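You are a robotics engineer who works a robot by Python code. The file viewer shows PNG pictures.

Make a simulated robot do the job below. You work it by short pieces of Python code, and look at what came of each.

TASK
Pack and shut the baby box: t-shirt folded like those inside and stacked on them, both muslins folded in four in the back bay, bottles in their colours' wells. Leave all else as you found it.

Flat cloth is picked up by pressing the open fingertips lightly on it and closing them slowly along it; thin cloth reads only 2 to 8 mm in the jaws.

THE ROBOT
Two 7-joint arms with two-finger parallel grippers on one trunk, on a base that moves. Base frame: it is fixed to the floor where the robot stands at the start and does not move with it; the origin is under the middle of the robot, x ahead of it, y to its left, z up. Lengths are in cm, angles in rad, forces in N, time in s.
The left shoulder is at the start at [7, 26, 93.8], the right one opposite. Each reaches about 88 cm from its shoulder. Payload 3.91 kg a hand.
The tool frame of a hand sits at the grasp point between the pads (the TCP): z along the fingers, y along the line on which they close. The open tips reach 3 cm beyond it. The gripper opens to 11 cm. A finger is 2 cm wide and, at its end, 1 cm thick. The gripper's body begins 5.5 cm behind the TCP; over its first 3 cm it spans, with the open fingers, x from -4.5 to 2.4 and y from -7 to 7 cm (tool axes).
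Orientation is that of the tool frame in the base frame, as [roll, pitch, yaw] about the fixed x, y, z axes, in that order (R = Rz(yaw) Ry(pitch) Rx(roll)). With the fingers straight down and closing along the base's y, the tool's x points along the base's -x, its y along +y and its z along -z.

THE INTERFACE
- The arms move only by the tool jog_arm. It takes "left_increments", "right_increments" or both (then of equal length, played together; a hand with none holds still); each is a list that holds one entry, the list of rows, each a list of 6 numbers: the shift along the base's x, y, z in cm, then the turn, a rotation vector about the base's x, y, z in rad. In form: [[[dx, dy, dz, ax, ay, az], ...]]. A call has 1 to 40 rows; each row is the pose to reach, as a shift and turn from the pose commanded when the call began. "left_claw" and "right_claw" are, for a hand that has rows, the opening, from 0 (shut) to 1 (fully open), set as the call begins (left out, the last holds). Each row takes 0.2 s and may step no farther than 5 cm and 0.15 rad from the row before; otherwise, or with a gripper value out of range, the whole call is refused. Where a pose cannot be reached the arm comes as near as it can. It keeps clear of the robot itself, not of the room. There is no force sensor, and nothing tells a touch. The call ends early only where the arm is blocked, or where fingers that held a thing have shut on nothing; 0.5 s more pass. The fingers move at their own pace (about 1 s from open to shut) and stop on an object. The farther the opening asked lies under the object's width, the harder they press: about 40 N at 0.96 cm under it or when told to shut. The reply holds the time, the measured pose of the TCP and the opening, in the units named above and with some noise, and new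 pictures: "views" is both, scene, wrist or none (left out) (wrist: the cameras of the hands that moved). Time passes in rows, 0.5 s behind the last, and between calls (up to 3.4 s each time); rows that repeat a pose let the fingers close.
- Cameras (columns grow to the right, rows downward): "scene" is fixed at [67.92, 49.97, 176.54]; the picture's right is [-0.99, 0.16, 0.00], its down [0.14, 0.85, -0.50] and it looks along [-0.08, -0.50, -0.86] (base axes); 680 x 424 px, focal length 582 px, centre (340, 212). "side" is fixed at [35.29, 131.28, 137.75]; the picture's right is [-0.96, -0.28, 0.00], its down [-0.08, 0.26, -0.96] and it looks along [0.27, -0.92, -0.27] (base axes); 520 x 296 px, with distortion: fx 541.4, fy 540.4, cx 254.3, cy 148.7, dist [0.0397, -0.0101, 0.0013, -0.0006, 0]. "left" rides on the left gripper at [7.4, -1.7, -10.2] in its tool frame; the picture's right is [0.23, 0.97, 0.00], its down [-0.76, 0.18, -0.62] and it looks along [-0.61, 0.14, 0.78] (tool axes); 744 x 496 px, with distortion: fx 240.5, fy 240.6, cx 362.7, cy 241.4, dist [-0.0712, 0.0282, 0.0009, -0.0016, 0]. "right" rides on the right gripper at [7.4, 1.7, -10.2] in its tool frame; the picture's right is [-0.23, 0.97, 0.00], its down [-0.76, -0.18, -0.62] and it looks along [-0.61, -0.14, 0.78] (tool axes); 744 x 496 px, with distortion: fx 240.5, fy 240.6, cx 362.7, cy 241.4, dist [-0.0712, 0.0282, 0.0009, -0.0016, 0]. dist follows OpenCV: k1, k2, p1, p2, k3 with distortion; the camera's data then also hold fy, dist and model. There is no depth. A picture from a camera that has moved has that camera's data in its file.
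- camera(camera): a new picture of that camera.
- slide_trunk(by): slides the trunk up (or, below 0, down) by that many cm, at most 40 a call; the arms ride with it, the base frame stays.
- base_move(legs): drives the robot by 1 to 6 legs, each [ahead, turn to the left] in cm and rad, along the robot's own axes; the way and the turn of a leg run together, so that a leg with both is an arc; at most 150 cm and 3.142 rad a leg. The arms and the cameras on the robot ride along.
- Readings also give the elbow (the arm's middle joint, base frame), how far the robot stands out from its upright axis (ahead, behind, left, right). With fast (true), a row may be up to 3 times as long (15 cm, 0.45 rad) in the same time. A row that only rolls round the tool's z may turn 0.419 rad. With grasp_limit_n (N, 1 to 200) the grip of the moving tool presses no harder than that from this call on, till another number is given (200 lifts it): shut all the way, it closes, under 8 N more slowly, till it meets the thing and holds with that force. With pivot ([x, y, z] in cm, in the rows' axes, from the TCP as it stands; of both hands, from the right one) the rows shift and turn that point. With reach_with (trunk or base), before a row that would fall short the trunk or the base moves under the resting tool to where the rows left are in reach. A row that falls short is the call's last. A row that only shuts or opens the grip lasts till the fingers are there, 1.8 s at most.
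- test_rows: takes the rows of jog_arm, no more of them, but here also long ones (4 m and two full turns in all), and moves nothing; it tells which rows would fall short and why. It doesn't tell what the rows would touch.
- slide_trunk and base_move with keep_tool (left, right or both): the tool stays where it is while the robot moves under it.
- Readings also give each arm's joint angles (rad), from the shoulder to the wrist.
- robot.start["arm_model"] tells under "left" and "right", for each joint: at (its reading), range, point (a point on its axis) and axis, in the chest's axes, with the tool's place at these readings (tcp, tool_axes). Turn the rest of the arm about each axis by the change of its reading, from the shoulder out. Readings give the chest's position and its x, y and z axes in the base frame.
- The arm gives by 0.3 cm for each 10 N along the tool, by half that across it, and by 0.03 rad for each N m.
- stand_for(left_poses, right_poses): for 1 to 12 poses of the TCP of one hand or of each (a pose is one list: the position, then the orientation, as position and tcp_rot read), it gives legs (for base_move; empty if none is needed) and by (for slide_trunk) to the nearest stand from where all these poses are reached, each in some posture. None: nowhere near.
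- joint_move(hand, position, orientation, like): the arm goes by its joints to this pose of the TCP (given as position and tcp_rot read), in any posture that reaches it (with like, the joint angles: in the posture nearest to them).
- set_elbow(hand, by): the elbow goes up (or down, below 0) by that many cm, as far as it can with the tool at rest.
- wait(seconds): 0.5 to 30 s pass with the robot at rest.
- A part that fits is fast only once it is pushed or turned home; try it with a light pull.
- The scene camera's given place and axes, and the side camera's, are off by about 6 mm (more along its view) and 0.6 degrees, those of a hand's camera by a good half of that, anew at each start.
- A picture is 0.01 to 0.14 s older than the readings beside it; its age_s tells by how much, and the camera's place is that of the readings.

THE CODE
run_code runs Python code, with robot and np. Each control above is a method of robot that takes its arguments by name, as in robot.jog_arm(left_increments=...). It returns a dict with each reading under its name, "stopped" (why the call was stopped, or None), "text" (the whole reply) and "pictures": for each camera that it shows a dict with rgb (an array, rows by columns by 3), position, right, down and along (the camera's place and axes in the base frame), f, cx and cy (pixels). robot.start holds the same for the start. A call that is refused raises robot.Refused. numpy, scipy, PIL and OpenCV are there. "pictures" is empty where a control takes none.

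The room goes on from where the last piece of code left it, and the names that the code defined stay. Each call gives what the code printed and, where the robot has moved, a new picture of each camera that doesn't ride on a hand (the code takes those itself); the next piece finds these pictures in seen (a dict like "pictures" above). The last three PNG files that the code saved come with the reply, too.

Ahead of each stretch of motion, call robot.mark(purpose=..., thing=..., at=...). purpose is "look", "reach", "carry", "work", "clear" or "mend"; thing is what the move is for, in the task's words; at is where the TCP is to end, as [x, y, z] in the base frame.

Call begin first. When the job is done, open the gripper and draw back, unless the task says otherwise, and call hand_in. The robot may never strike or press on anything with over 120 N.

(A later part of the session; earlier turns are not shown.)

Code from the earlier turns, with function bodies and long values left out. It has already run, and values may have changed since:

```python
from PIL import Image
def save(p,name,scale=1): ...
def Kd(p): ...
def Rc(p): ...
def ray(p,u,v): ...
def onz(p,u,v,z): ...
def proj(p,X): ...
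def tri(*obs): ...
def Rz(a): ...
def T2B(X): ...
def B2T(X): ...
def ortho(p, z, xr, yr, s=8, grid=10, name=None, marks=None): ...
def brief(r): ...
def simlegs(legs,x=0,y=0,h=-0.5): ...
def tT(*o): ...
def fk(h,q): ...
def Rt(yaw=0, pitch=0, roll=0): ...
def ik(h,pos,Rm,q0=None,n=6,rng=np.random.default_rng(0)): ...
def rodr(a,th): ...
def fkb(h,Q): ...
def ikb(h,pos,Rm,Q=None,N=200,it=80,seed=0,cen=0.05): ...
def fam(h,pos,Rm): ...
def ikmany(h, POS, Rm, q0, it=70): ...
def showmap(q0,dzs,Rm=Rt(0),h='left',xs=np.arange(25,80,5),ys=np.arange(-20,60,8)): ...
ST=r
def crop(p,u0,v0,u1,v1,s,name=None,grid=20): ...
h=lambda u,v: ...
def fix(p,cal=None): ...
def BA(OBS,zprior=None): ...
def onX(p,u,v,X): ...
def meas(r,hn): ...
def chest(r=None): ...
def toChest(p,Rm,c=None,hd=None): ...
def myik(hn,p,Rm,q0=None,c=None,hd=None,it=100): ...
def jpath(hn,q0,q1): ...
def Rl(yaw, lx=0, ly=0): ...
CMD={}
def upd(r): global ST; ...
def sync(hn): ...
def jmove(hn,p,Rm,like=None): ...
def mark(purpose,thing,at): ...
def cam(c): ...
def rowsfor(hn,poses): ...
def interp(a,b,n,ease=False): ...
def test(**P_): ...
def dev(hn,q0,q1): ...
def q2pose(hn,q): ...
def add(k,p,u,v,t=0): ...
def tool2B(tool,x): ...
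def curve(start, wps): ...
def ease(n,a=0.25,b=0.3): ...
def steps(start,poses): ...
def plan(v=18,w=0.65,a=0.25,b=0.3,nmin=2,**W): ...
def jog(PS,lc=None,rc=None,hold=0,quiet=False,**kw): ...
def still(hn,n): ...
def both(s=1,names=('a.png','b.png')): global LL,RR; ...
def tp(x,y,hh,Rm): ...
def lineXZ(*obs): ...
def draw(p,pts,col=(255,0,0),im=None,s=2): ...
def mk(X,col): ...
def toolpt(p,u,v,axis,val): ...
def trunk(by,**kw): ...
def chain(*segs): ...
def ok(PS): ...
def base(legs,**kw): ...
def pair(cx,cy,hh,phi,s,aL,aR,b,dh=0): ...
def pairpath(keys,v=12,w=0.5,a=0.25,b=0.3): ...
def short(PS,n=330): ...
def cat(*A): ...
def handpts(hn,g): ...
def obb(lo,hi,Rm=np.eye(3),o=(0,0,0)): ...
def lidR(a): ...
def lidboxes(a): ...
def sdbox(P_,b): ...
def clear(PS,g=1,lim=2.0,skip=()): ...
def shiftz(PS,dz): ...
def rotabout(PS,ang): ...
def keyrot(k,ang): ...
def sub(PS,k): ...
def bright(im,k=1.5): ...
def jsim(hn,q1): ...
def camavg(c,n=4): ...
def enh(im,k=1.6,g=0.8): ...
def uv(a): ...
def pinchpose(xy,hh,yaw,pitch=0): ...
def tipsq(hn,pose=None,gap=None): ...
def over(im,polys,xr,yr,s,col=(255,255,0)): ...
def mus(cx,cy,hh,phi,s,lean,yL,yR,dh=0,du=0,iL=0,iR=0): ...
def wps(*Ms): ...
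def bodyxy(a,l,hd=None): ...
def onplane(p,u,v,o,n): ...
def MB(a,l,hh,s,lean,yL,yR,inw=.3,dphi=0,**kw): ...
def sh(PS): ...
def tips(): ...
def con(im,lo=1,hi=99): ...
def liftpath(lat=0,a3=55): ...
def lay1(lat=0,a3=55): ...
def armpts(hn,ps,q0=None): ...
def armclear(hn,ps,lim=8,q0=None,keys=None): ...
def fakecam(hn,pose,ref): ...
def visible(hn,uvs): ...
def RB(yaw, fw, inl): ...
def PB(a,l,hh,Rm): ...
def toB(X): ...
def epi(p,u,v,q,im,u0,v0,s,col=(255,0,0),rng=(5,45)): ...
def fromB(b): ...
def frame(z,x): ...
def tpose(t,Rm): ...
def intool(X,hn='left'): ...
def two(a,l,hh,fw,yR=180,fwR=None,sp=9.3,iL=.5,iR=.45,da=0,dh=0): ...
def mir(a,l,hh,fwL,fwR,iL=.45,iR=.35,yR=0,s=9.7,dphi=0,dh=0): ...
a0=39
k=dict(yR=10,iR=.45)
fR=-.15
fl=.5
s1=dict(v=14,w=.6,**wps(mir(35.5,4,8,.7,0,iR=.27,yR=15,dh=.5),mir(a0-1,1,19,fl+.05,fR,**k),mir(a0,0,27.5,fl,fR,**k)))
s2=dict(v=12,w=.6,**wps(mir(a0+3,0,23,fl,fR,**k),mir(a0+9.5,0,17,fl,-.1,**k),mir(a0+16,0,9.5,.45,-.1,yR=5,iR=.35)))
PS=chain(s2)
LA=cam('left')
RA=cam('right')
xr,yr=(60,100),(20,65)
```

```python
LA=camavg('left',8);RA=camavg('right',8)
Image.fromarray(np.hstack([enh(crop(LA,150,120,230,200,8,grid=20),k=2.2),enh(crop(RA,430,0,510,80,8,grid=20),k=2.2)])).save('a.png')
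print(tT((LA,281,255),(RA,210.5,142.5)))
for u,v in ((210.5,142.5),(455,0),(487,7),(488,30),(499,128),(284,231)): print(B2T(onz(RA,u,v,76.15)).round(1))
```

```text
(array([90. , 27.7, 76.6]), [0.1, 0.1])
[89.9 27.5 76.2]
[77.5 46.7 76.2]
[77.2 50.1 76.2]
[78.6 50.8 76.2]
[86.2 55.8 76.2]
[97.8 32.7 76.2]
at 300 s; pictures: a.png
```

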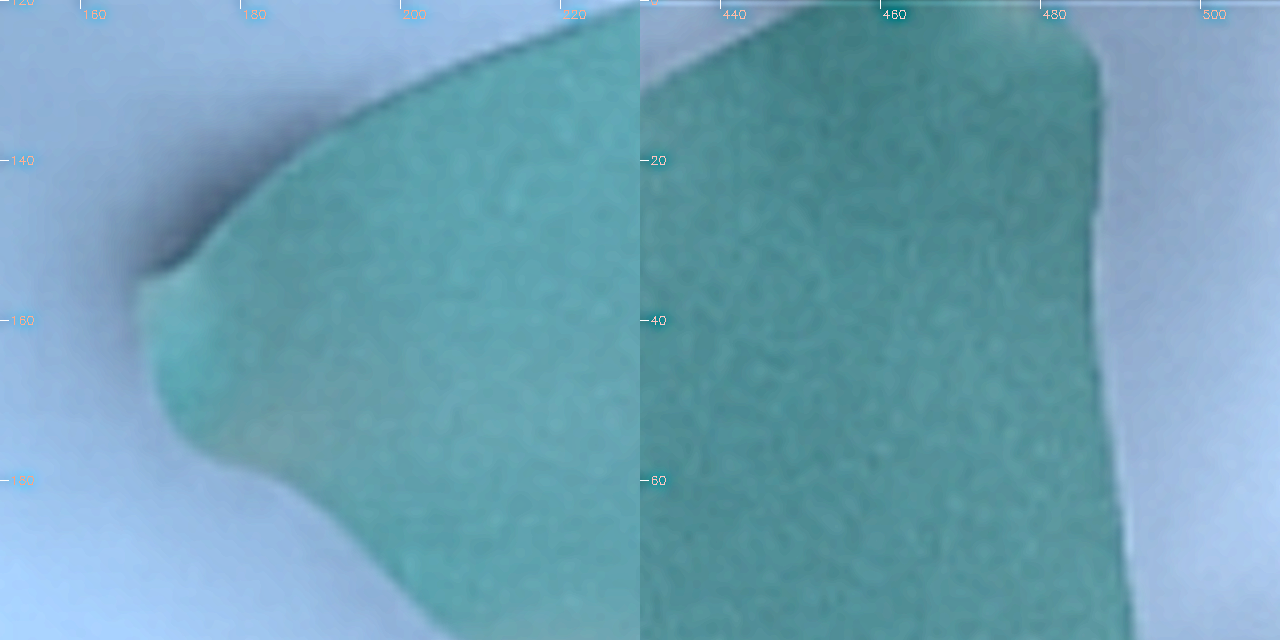

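```python
print(toB((83.05,40.7,76.2)))
K1=mir(52.5,-1.8,6.3,.45,-.08,iL=.4,iR=.3,yR=0,dphi=.16)
K2=mir(48.7,-3.2,2.6,.45,-.05,iL=.35,iR=.12,yR=-8,dphi=.28,dh=.3,s=9.75)
PS=plan(v=8,w=.5,**wps(K1,K2));ok(PS);clear(PS,.2)
mark('work','teal muslin: first fold',PS['left'][-1][0])
r=jog(PS)
LA=camavg('left',2);RA=camavg('right',2)
save(LA,'a.png',1.6);save(RA,'b.png',1.6)
xr,yr=(68,104),(20,62)
Image.fromarray(np.hstack([enh(ortho(LA,76.2,xr,yr,s=18,grid=5),k=1.8),enh(ortho(RA,76.2,xr,yr,s=18,grid=5),k=1.8)])).save('c.png');print(tips())
```

```text
[47.5 -3.7  0. ]
every row is in reach
clear: {}
left at [77.1  49.84 81.61] err [-0.04 -0.02 -0.03] [-0.001 -0.002 -0.001] gap 0.19 q [ 0.54  0.41 -1.46  1.58 -0.13 -0.95  0.28]
right at [89.71 33.17 81.79] err [-0.03  0.04  0.02] [ 0.005 -0.001  0.003] gap 0.22 q [ 1.04  0.17 -1.73  0.91 -1.04 -0.13  2.14]
chest z 139.86 t 302.5
[array([78.73453281, 49.66357332, 79.1       ]), array([89.42099957, 33.35255165, 78.8       ])]
at 303 s; pictures: scene, side, a.png, b.png, c.png
```

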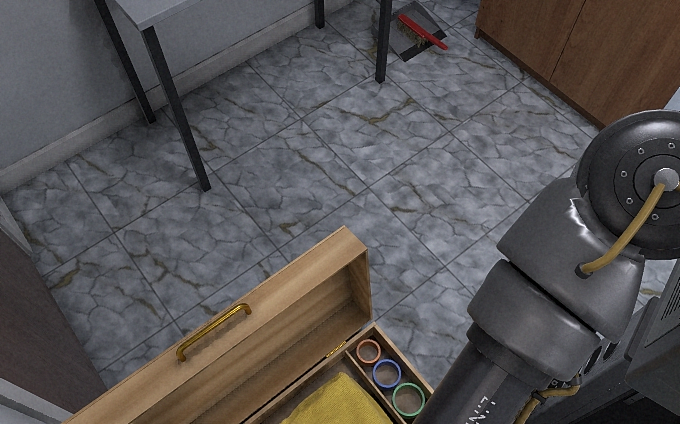

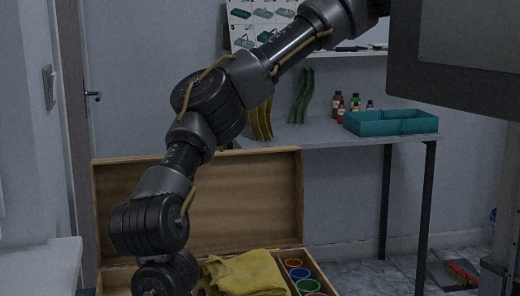

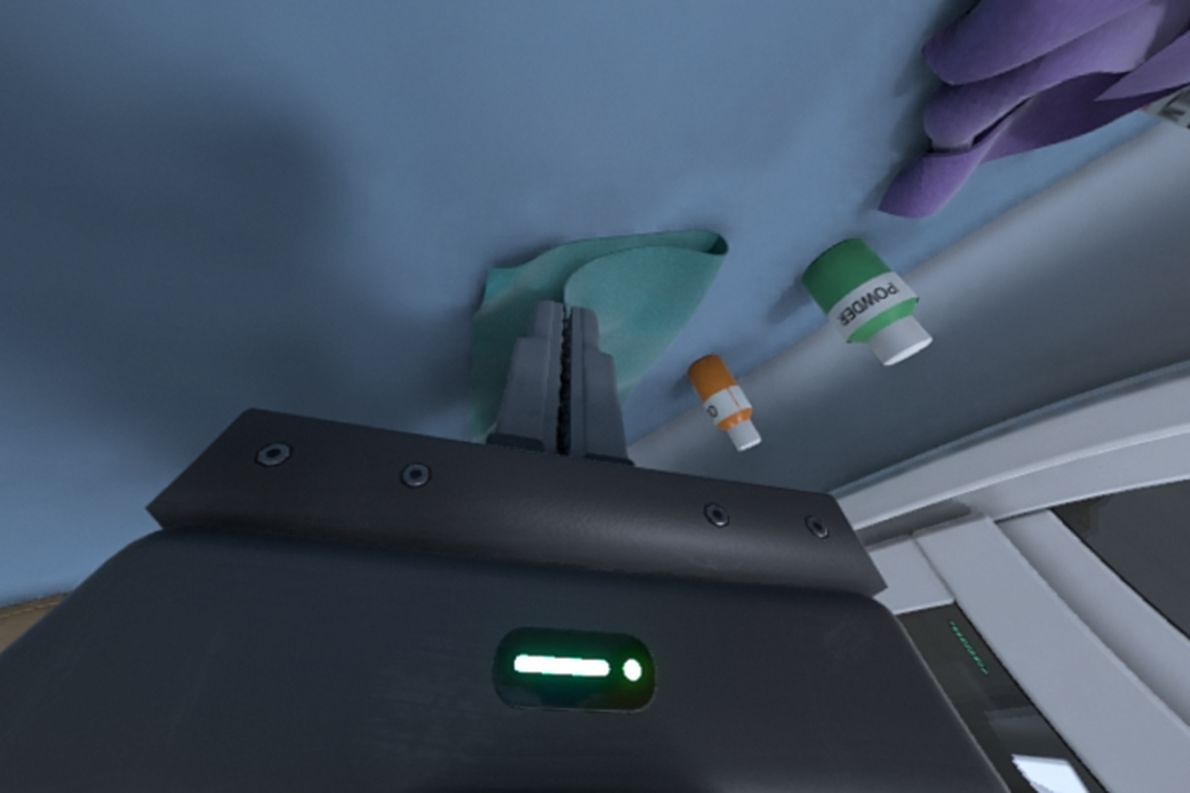

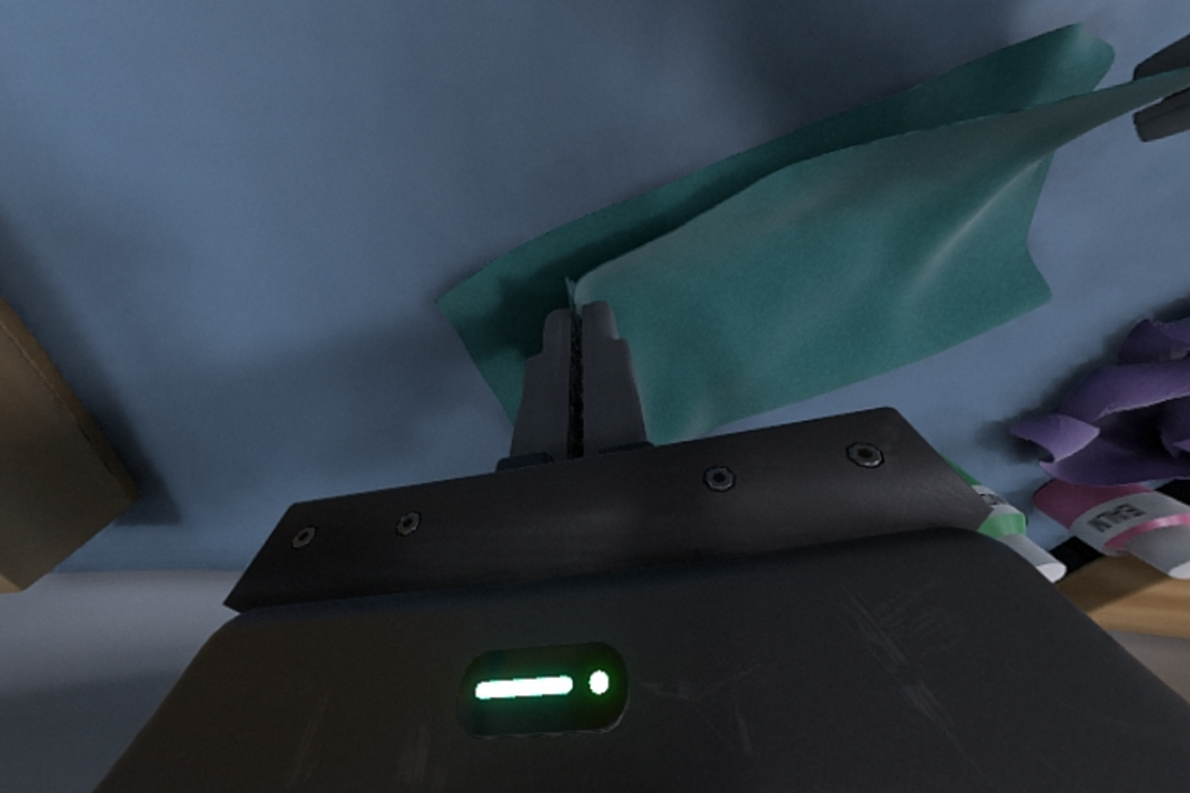

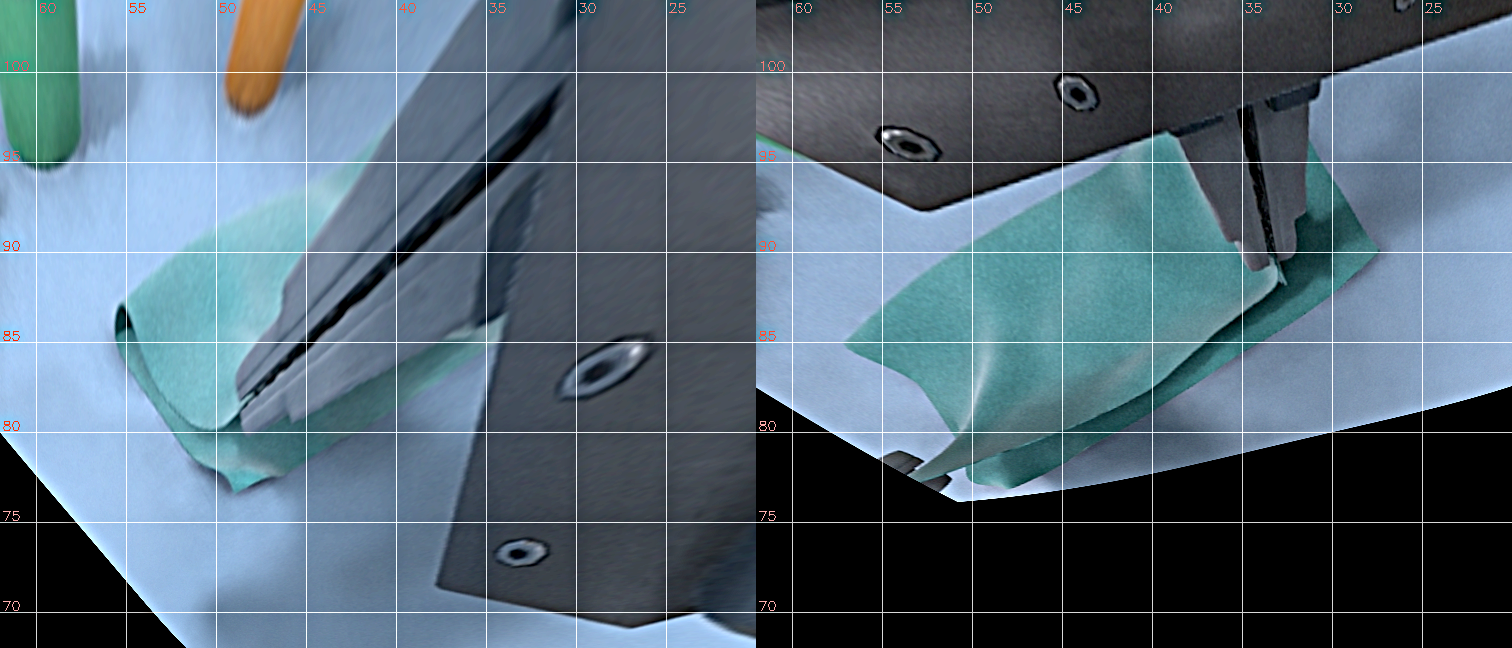

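```python
RLf=Rz(.28)@RB(-90,.42,-.28);RRf=Rz(.28)@RB(-12,0,0.02)
KL=tp(77.2,48.85,1.05,RLf);KR=tp(88.55,32.4,0.3,RRf)
PS=plan(v=5,w=.5,nmin=4,left=[KL],right=[KR]);ok(PS);clear(PS,.2)
mark('work','teal muslin: first fold',KL[0])
r=jog(PS)
vv=np.array([-.548,.836,0]);up=np.array([0,0,1.])
R1=[(KR[0]-vv*s,RRf) for s in (.6,1.3,1.7,1.7)];L1=[(KL[0]+up*s,RLf) for s in (.1,.3,.6,1.0)]
C0=dict(CMD);CMD['left']=L1[-1];CMD['right']=R1[-1]
P2=plan(v=12,w=.6,left=[tp(75.5,50,5,RLf),tp(75,54,10,RB(-60,.35,-.3))],right=[(R1[-1][0]+up*3,RRf),tp(88,35,8,Rz(.28)@RB(0,0,.1))]);CMD.update(C0)
PS=cat({'left':L1,'right':R1},P2);ok(PS);clear(PS,4)
mark('clear','teal muslin',PS['right'][-1][0])
r=jog(PS,lc=1.6,rc=4.0)
LA=camavg('left',3);RA=camavg('right',3)
save(LA,'a.png',1.6);save(RA,'b.png',1.6)
Image.fromarray(np.hstack([enh(ortho(LA,76.4,xr,yr,s=18,grid=5),k=1.8),enh(ortho(RA,76.4,xr,yr,s=18,grid=5),k=1.8)])).save('c.png')
```

```text
every row is in reach
clear: {}
left at [75.74 48.91 79.85] err [-0.02  0.02 -0.03] [-0.     0.    -0.002] gap 0.19 q [ 0.52  0.37 -1.46  1.54 -0.18 -1.02  0.33]
right at [88.5  32.43 79.53] err [-0.08  0.08  0.03] [ 0.001  0.    -0.   ] gap 0.22 q [ 0.99  0.17 -1.74  0.96 -1.   -0.3   2.25]
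chest z 139.78 t 303.7
every row is in reach
clear: {}
left at [73.73 54.61 88.91] err [-0.07  0.05  0.02] [0.003 0.002 0.002] gap 1.57 q [ 0.38  0.5  -0.86  1.85 -1.   -0.96  0.89]
right at [88.11 34.81 87.24] err [-0.05  0.06  0.05] [ 0.    -0.005 -0.003] gap 4.03 q [ 1.11  0.24 -1.7   1.22 -1.12 -0.26  2.22]
chest z 139.8 t 306.2
at 306 s; pictures: scene, side, a.png, b.png, c.png
```

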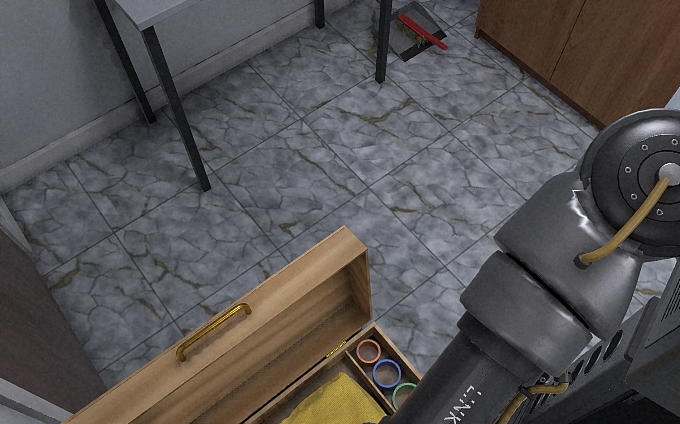

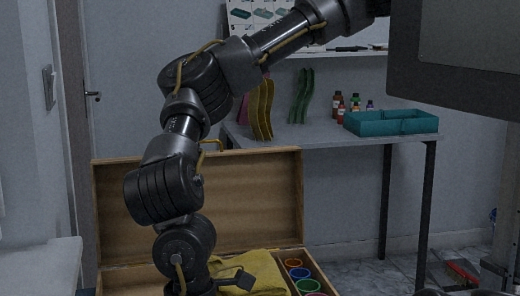

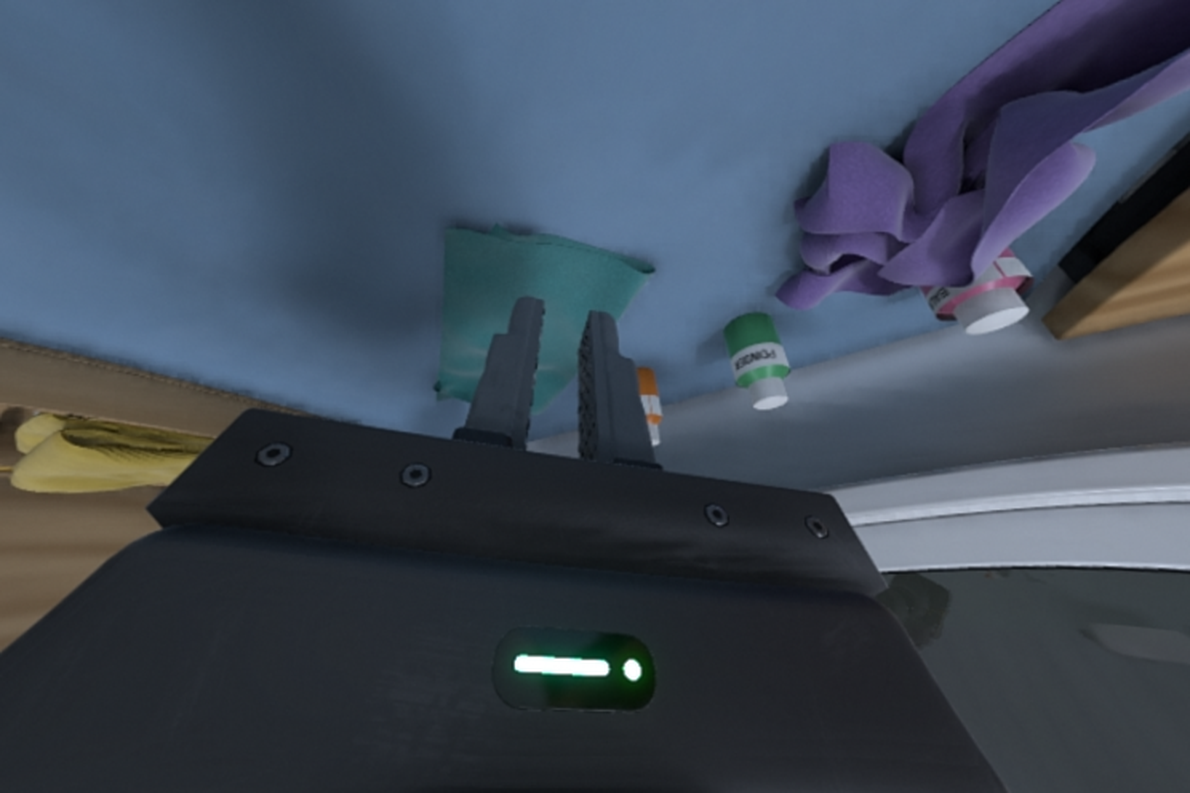

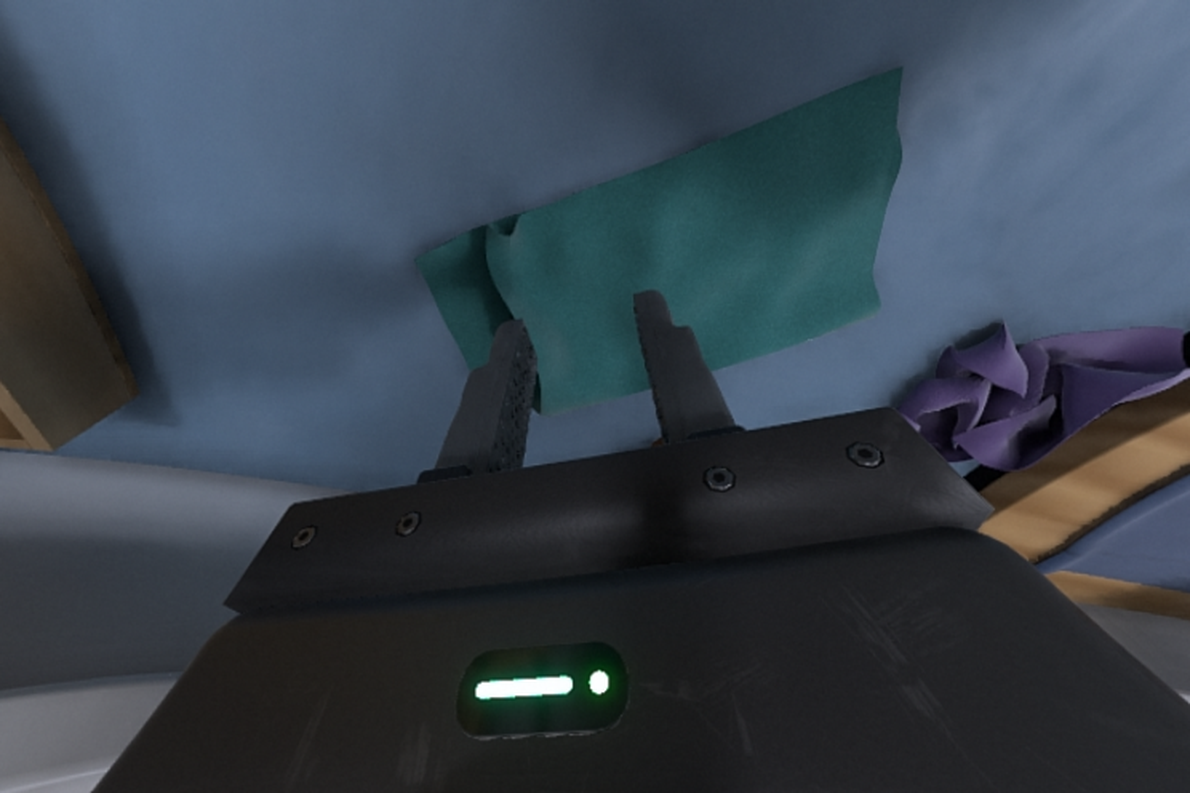

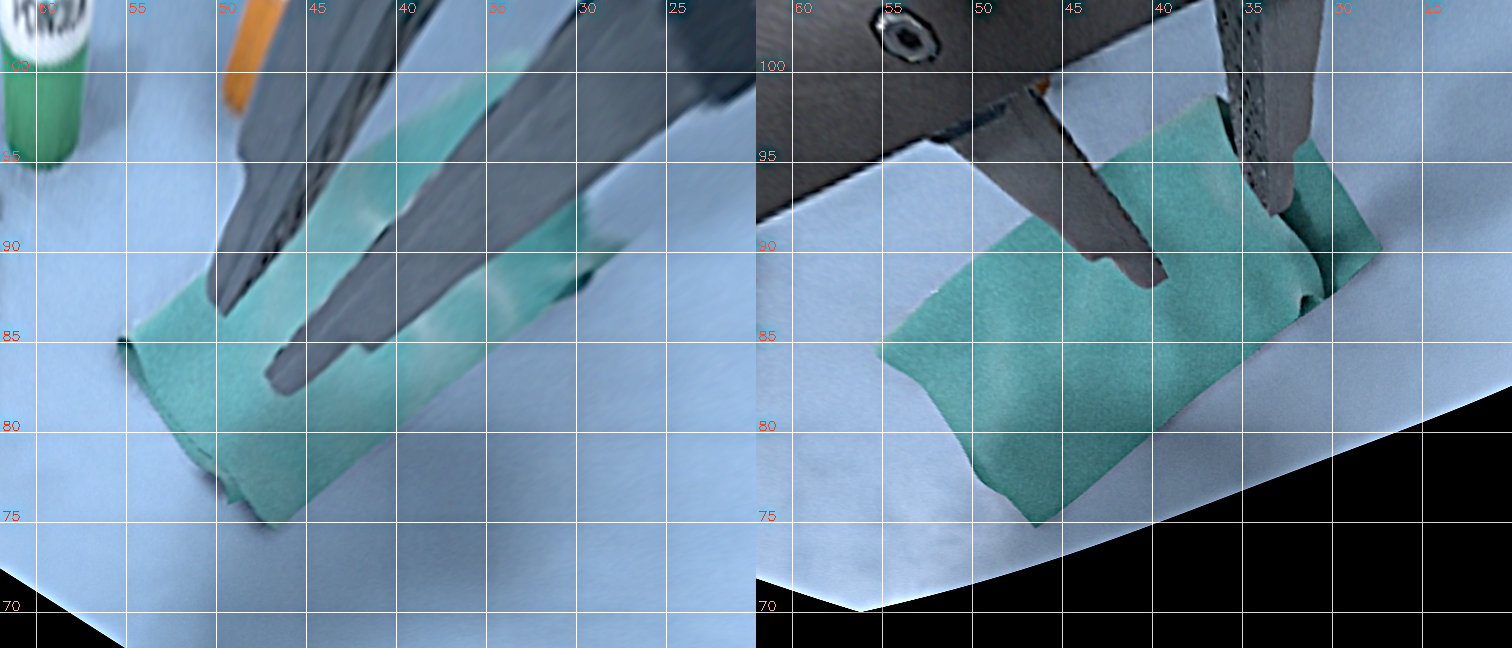

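```python
RA=camavg('right',10);LA=camavg('left',10)
Image.fromarray(enh(crop(RA,245,110,375,275,7,grid=20),k=2.5)).save('a.png')
Image.fromarray(enh(crop(LA,255,125,425,275,7,grid=20),k=2.2)).save('b.png')
```

```text
at 306 s; pictures: a.png, b.png
```

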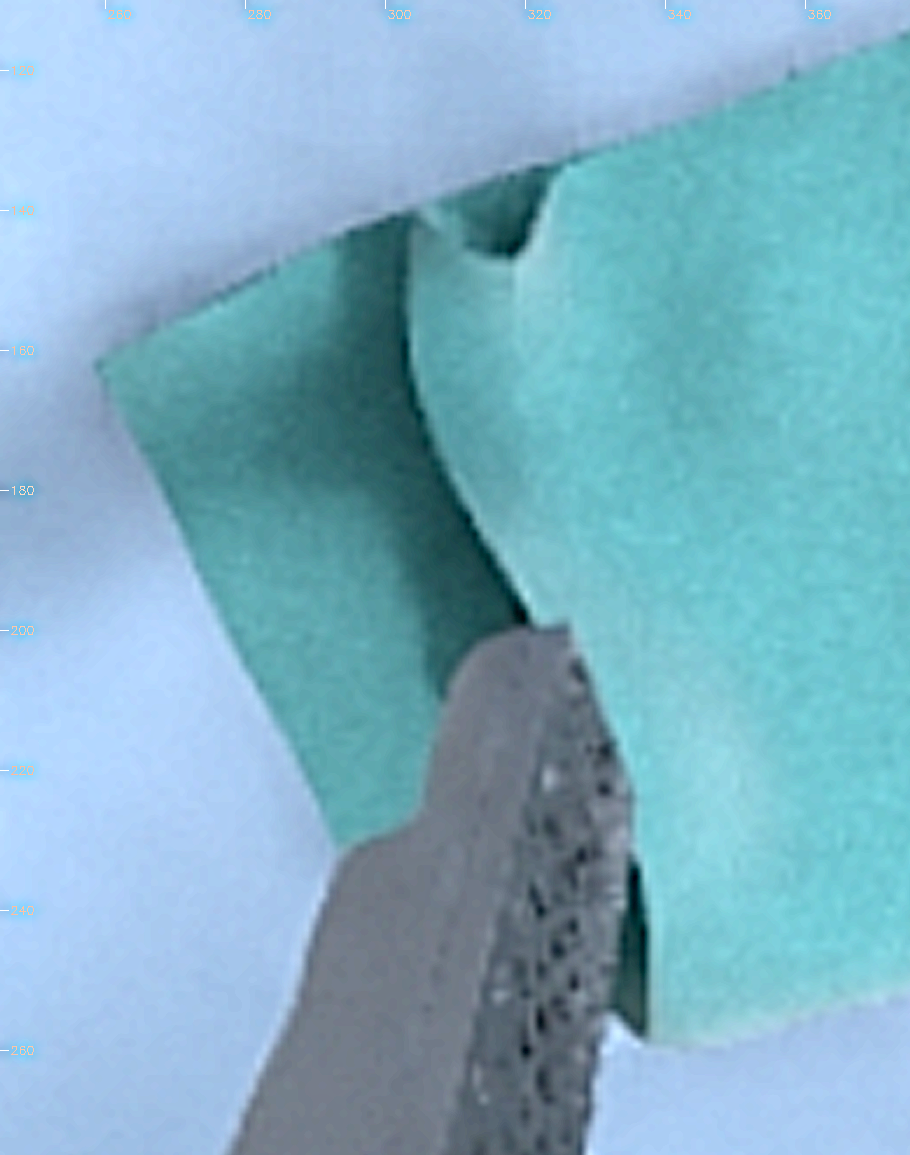

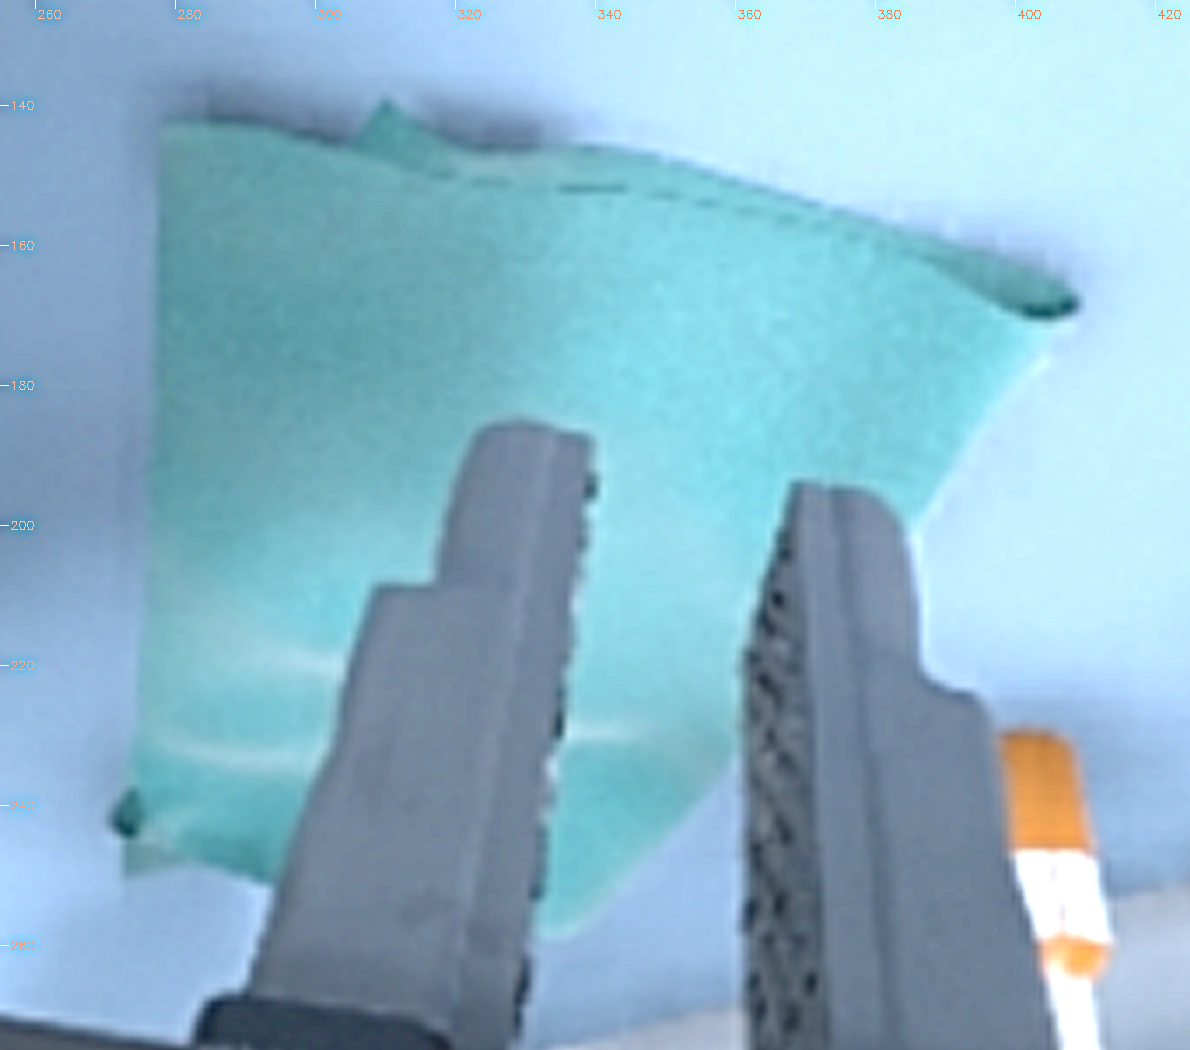

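```python
PH=0.577;cp=np.array([87.05,41.3])
def baypath(yend=-7.0,lyend=-.12):
    return [tp(89,33,16.5,Rl(.35,.05,.15)),tp(93.5,20,16.5,Rl(0.05,.1,.2)),tp(94.3,9,13,Rl(0,.1,.2)),tp(94.3,0.5,7.5,Rl(0,.1,.1)),tp(94.3,yend,2,Rl(0,.1,lyend))]
s1=dict(v=12,w=.8,right=[pinchpose(cp,3,PH,0),pinchpose(cp,-.5,PH,0)])
s2=dict(v=12,w=.6,right=[tp(87.1,41.2,7,Rl(PH,0,.05)),tp(88,38,14.5,Rl(PH-.05,.03,.12))])
s3=dict(v=16,w=.6,right=baypath())
PS=chain(s1,s2,s3);print(len(PS['right']),sh(PS));clear(PS,.4,lim=3);armclear('right',PS['right'])
A,Qs=armpts('right',PS['right']);print(Qs[::5].round(2));print(A[::5,3].round(0))
clear({'right':chain(s1)['right'],'left':[CMD['left']]*len(chain(s1)['right'])},{'left':1.6,'right':7.5},lim=4)
```

```text
39 OK
clear: {('right', 'boxR'): (2.6, 39.0, (0.6, -1.1, -1.0))}
arm right {'lid top': (3.4, 39, 12), 'handle': (4.1, 39, 10), 'sill': (7.9, 38, 15)} elbow end [ 76.3 -14.6 121.9] q [ 0.76  0.93 -1.42  1.2  -0.88 -0.39  2.02]
[[ 1.1   0.21 -1.69  1.19 -1.13 -0.27  2.21]
 [ 0.99 -0.09 -1.7   0.67 -1.06 -0.3   2.01]
 [ 0.98  0.   -1.54  0.85 -1.15 -0.43  2.03]
 [ 1.08  0.23 -1.46  1.36 -1.33 -0.46  2.36]
 [ 1.14  0.4  -1.51  1.58 -1.29 -0.42  2.6 ]
 [ 1.09  0.77 -1.46  1.69 -1.14 -0.37  2.6 ]
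 [ 0.93  0.99 -1.43  1.57 -0.96 -0.28  2.29]
 [ 0.8   0.96 -1.44  1.29 -0.88 -0.35  2.07]]
[[ 84.  13. 122.]
 [ 79.  23. 119.]
 [ 80.  20. 119.]
 [ 84.  12. 123.]
 [ 86.   6. 125.]
 [ 83.  -8. 126.]
 [ 78. -16. 126.]
 [ 77. -15. 123.]]
clear: {}
at 306 s; pictures: scene, side
```

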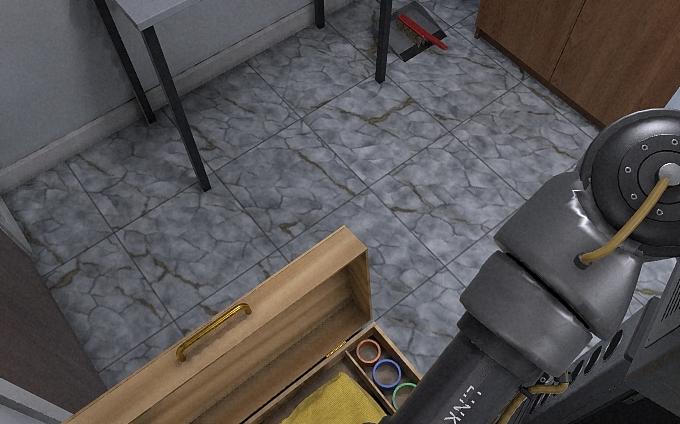

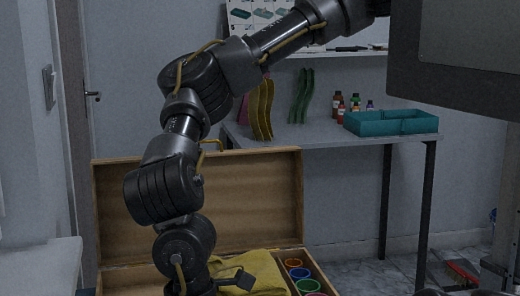

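```python
s1=dict(v=10,w=.8,right=[pinchpose(cp,3,PH,0),pinchpose(cp,-.5,PH,0)])
PS=chain(s1);ok(PS)
mark('reach','teal muslin: middle of the strip for the second fold',PS['right'][-1][0])
r=jog(PS,rc=7.5)
RA0=cam('right');LA0=cam('left')
mark('work','teal muslin: pinch the middle for the second fold',PS['right'][-1][0])
r=jog({'right':[CMD['right']]*10},rc=4.2,grasp_limit_n=7.9)
RA=cam('right');LA=cam('left')
Image.fromarray(enh(np.vstack([crop(RA0,200,20,650,280,2.6),crop(RA,200,20,650,280,2.6)]),k=2.2)).save('b.png')
Image.fromarray(enh(np.hstack([crop(LA0,255,125,425,275,4),crop(LA,255,125,425,275,4)]),k=2.2)).save('a.png')
```

```text
every row is in reach
right at [87.02 41.39 79.19] err [-0.03  0.09  0.49] [-0.    -0.003 -0.   ] gap 7.52 q [ 0.98 -0.15 -1.82  0.54 -1.   -0.18  2.01]
chest z 139.83 t 308.5
right at [87.07 41.51 79.19] err [0.02 0.21 0.49] [ 0.004 -0.006 -0.001] gap 4.16 q [ 0.98 -0.15 -1.81  0.56 -1.   -0.19  2.01]
chest z 139.81 t 313.3
at 313 s; pictures: scene, side, b.png, a.png
```

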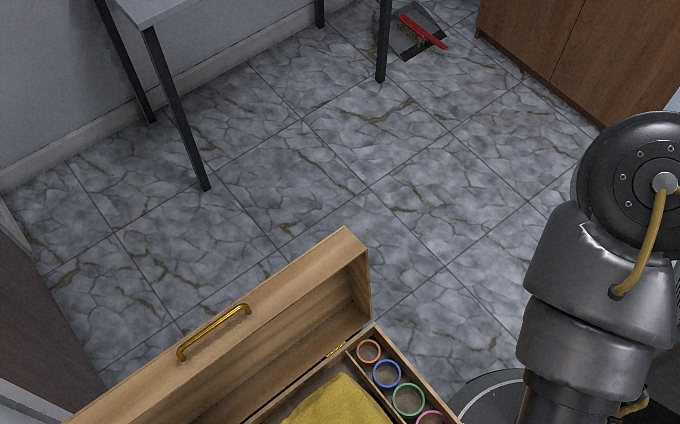

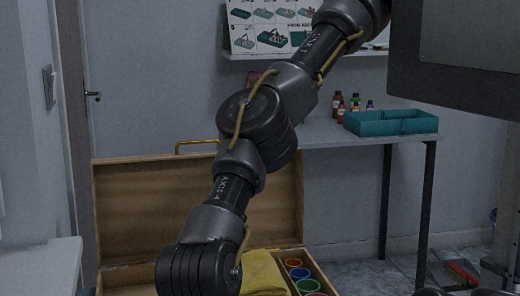

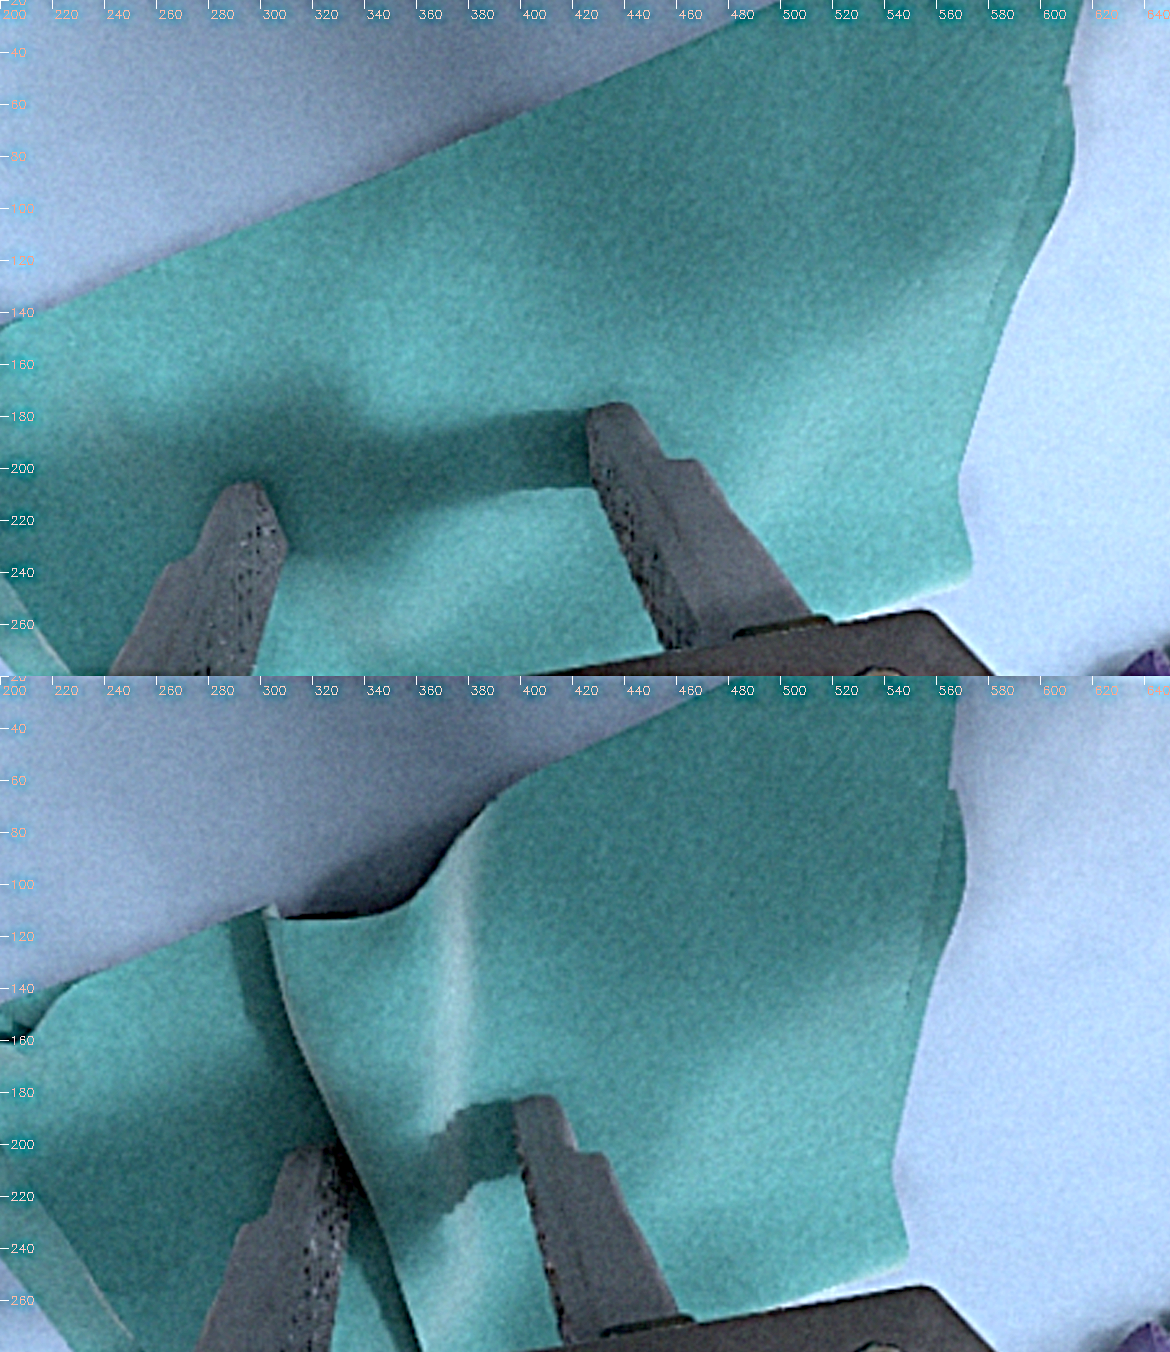

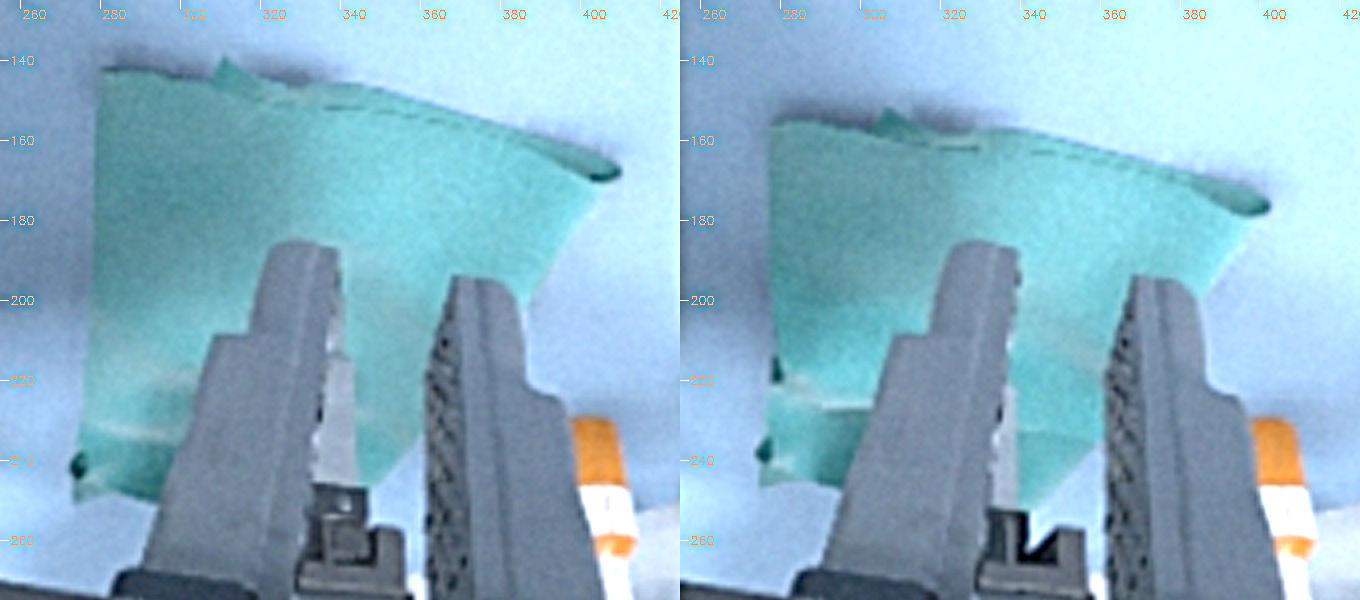

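```python
r=jog({'right':[CMD['right']]*14},rc=0,grasp_limit_n=7.9)
RA=cam('right');LA=cam('left')
Image.fromarray(enh(crop(RA,200,20,650,280,2.6),k=2.2)).save('b.png')
Image.fromarray(enh(crop(LA,255,125,425,275,4),k=2.2)).save('a.png')
```

```text
right at [87.08 41.56 79.2 ] err [0.03 0.26 0.5 ] [ 0.002 -0.007 -0.001] gap 1.34 q [ 0.98 -0.15 -1.81  0.55 -1.   -0.19  2.01]
chest z 139.81 t 318.7
at 319 s; pictures: scene, side, b.png, a.png
```

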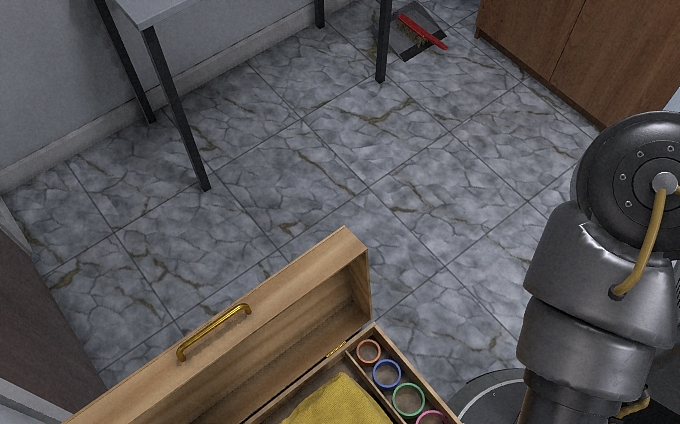

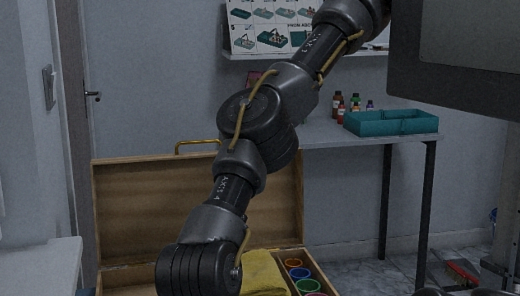

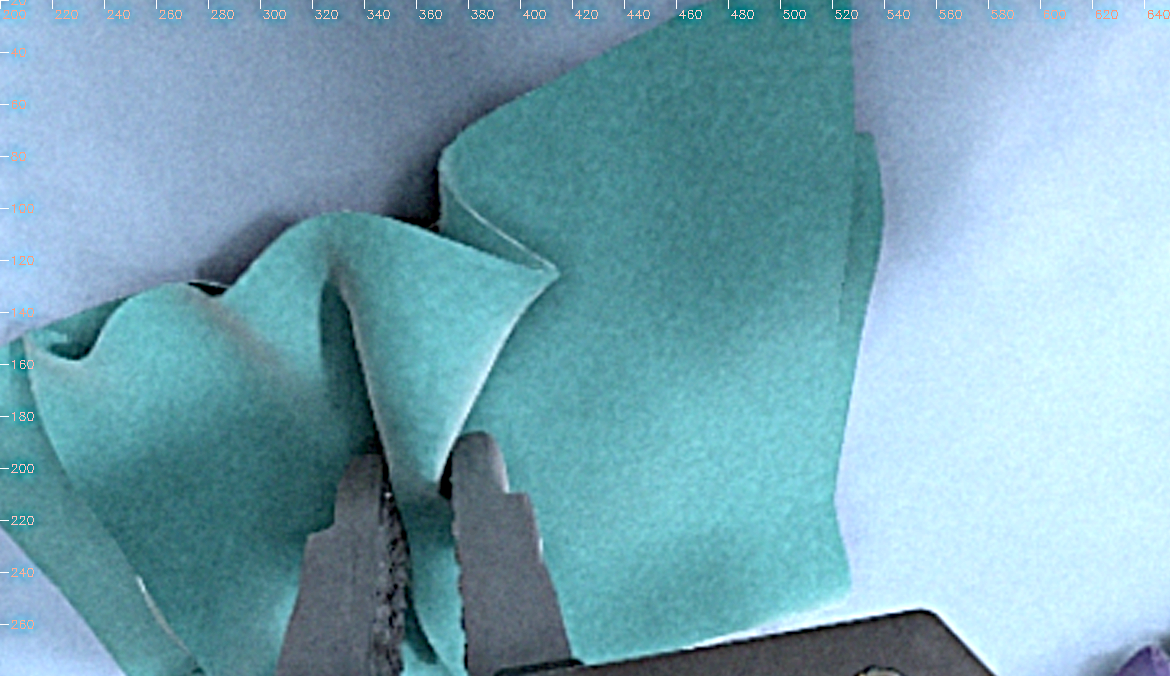

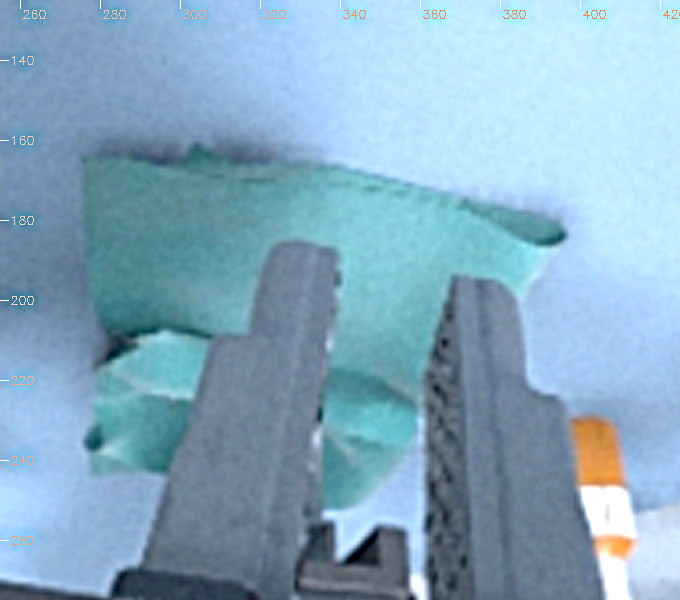

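```python
p,Rm=CMD['right']
r=jog({'right':[(p+np.array([0,0,s]),Rm) for s in (.15,.3,.4)]},rc=0,grasp_limit_n=20)
if ST['right_finger_gap']>.15:
    PS=plan(v=10,w=.6,right=[tp(87.1,41.2,6,Rl(PH,0,.02)),tp(87.5,40,12.5,Rl(PH-.03,.02,.08))]);ok(PS)
    mark('work','teal muslin: second fold, lift by the middle',PS['right'][-1][0])
    r=jog(PS)
RA=cam('right');LA=cam('left')
Image.fromarray(enh(crop(RA,200,0,520,300,3.4),k=2.2)).save('b.png')
Image.fromarray(enh(crop(LA,220,110,470,300,4.5),k=2.2)).save('a.png')
```

```text
right at [87.02 41.41 79.22] err [-0.03  0.11  0.12] [ 0.004 -0.002 -0.   ] gap 1.15 q [ 0.98 -0.14 -1.8   0.58 -1.   -0.2   2.02]
chest z 139.8 t 319.9
every row is in reach
right at [87.39 39.88 91.73] err [-0.05  0.12  0.04] [-0.005  0.002  0.003] gap 1.15 q [ 1.17  0.14 -1.67  1.27 -1.22 -0.34  2.4 ]
chest z 139.9 t 322.0
at 322 s; pictures: scene, side, b.png, a.png
```

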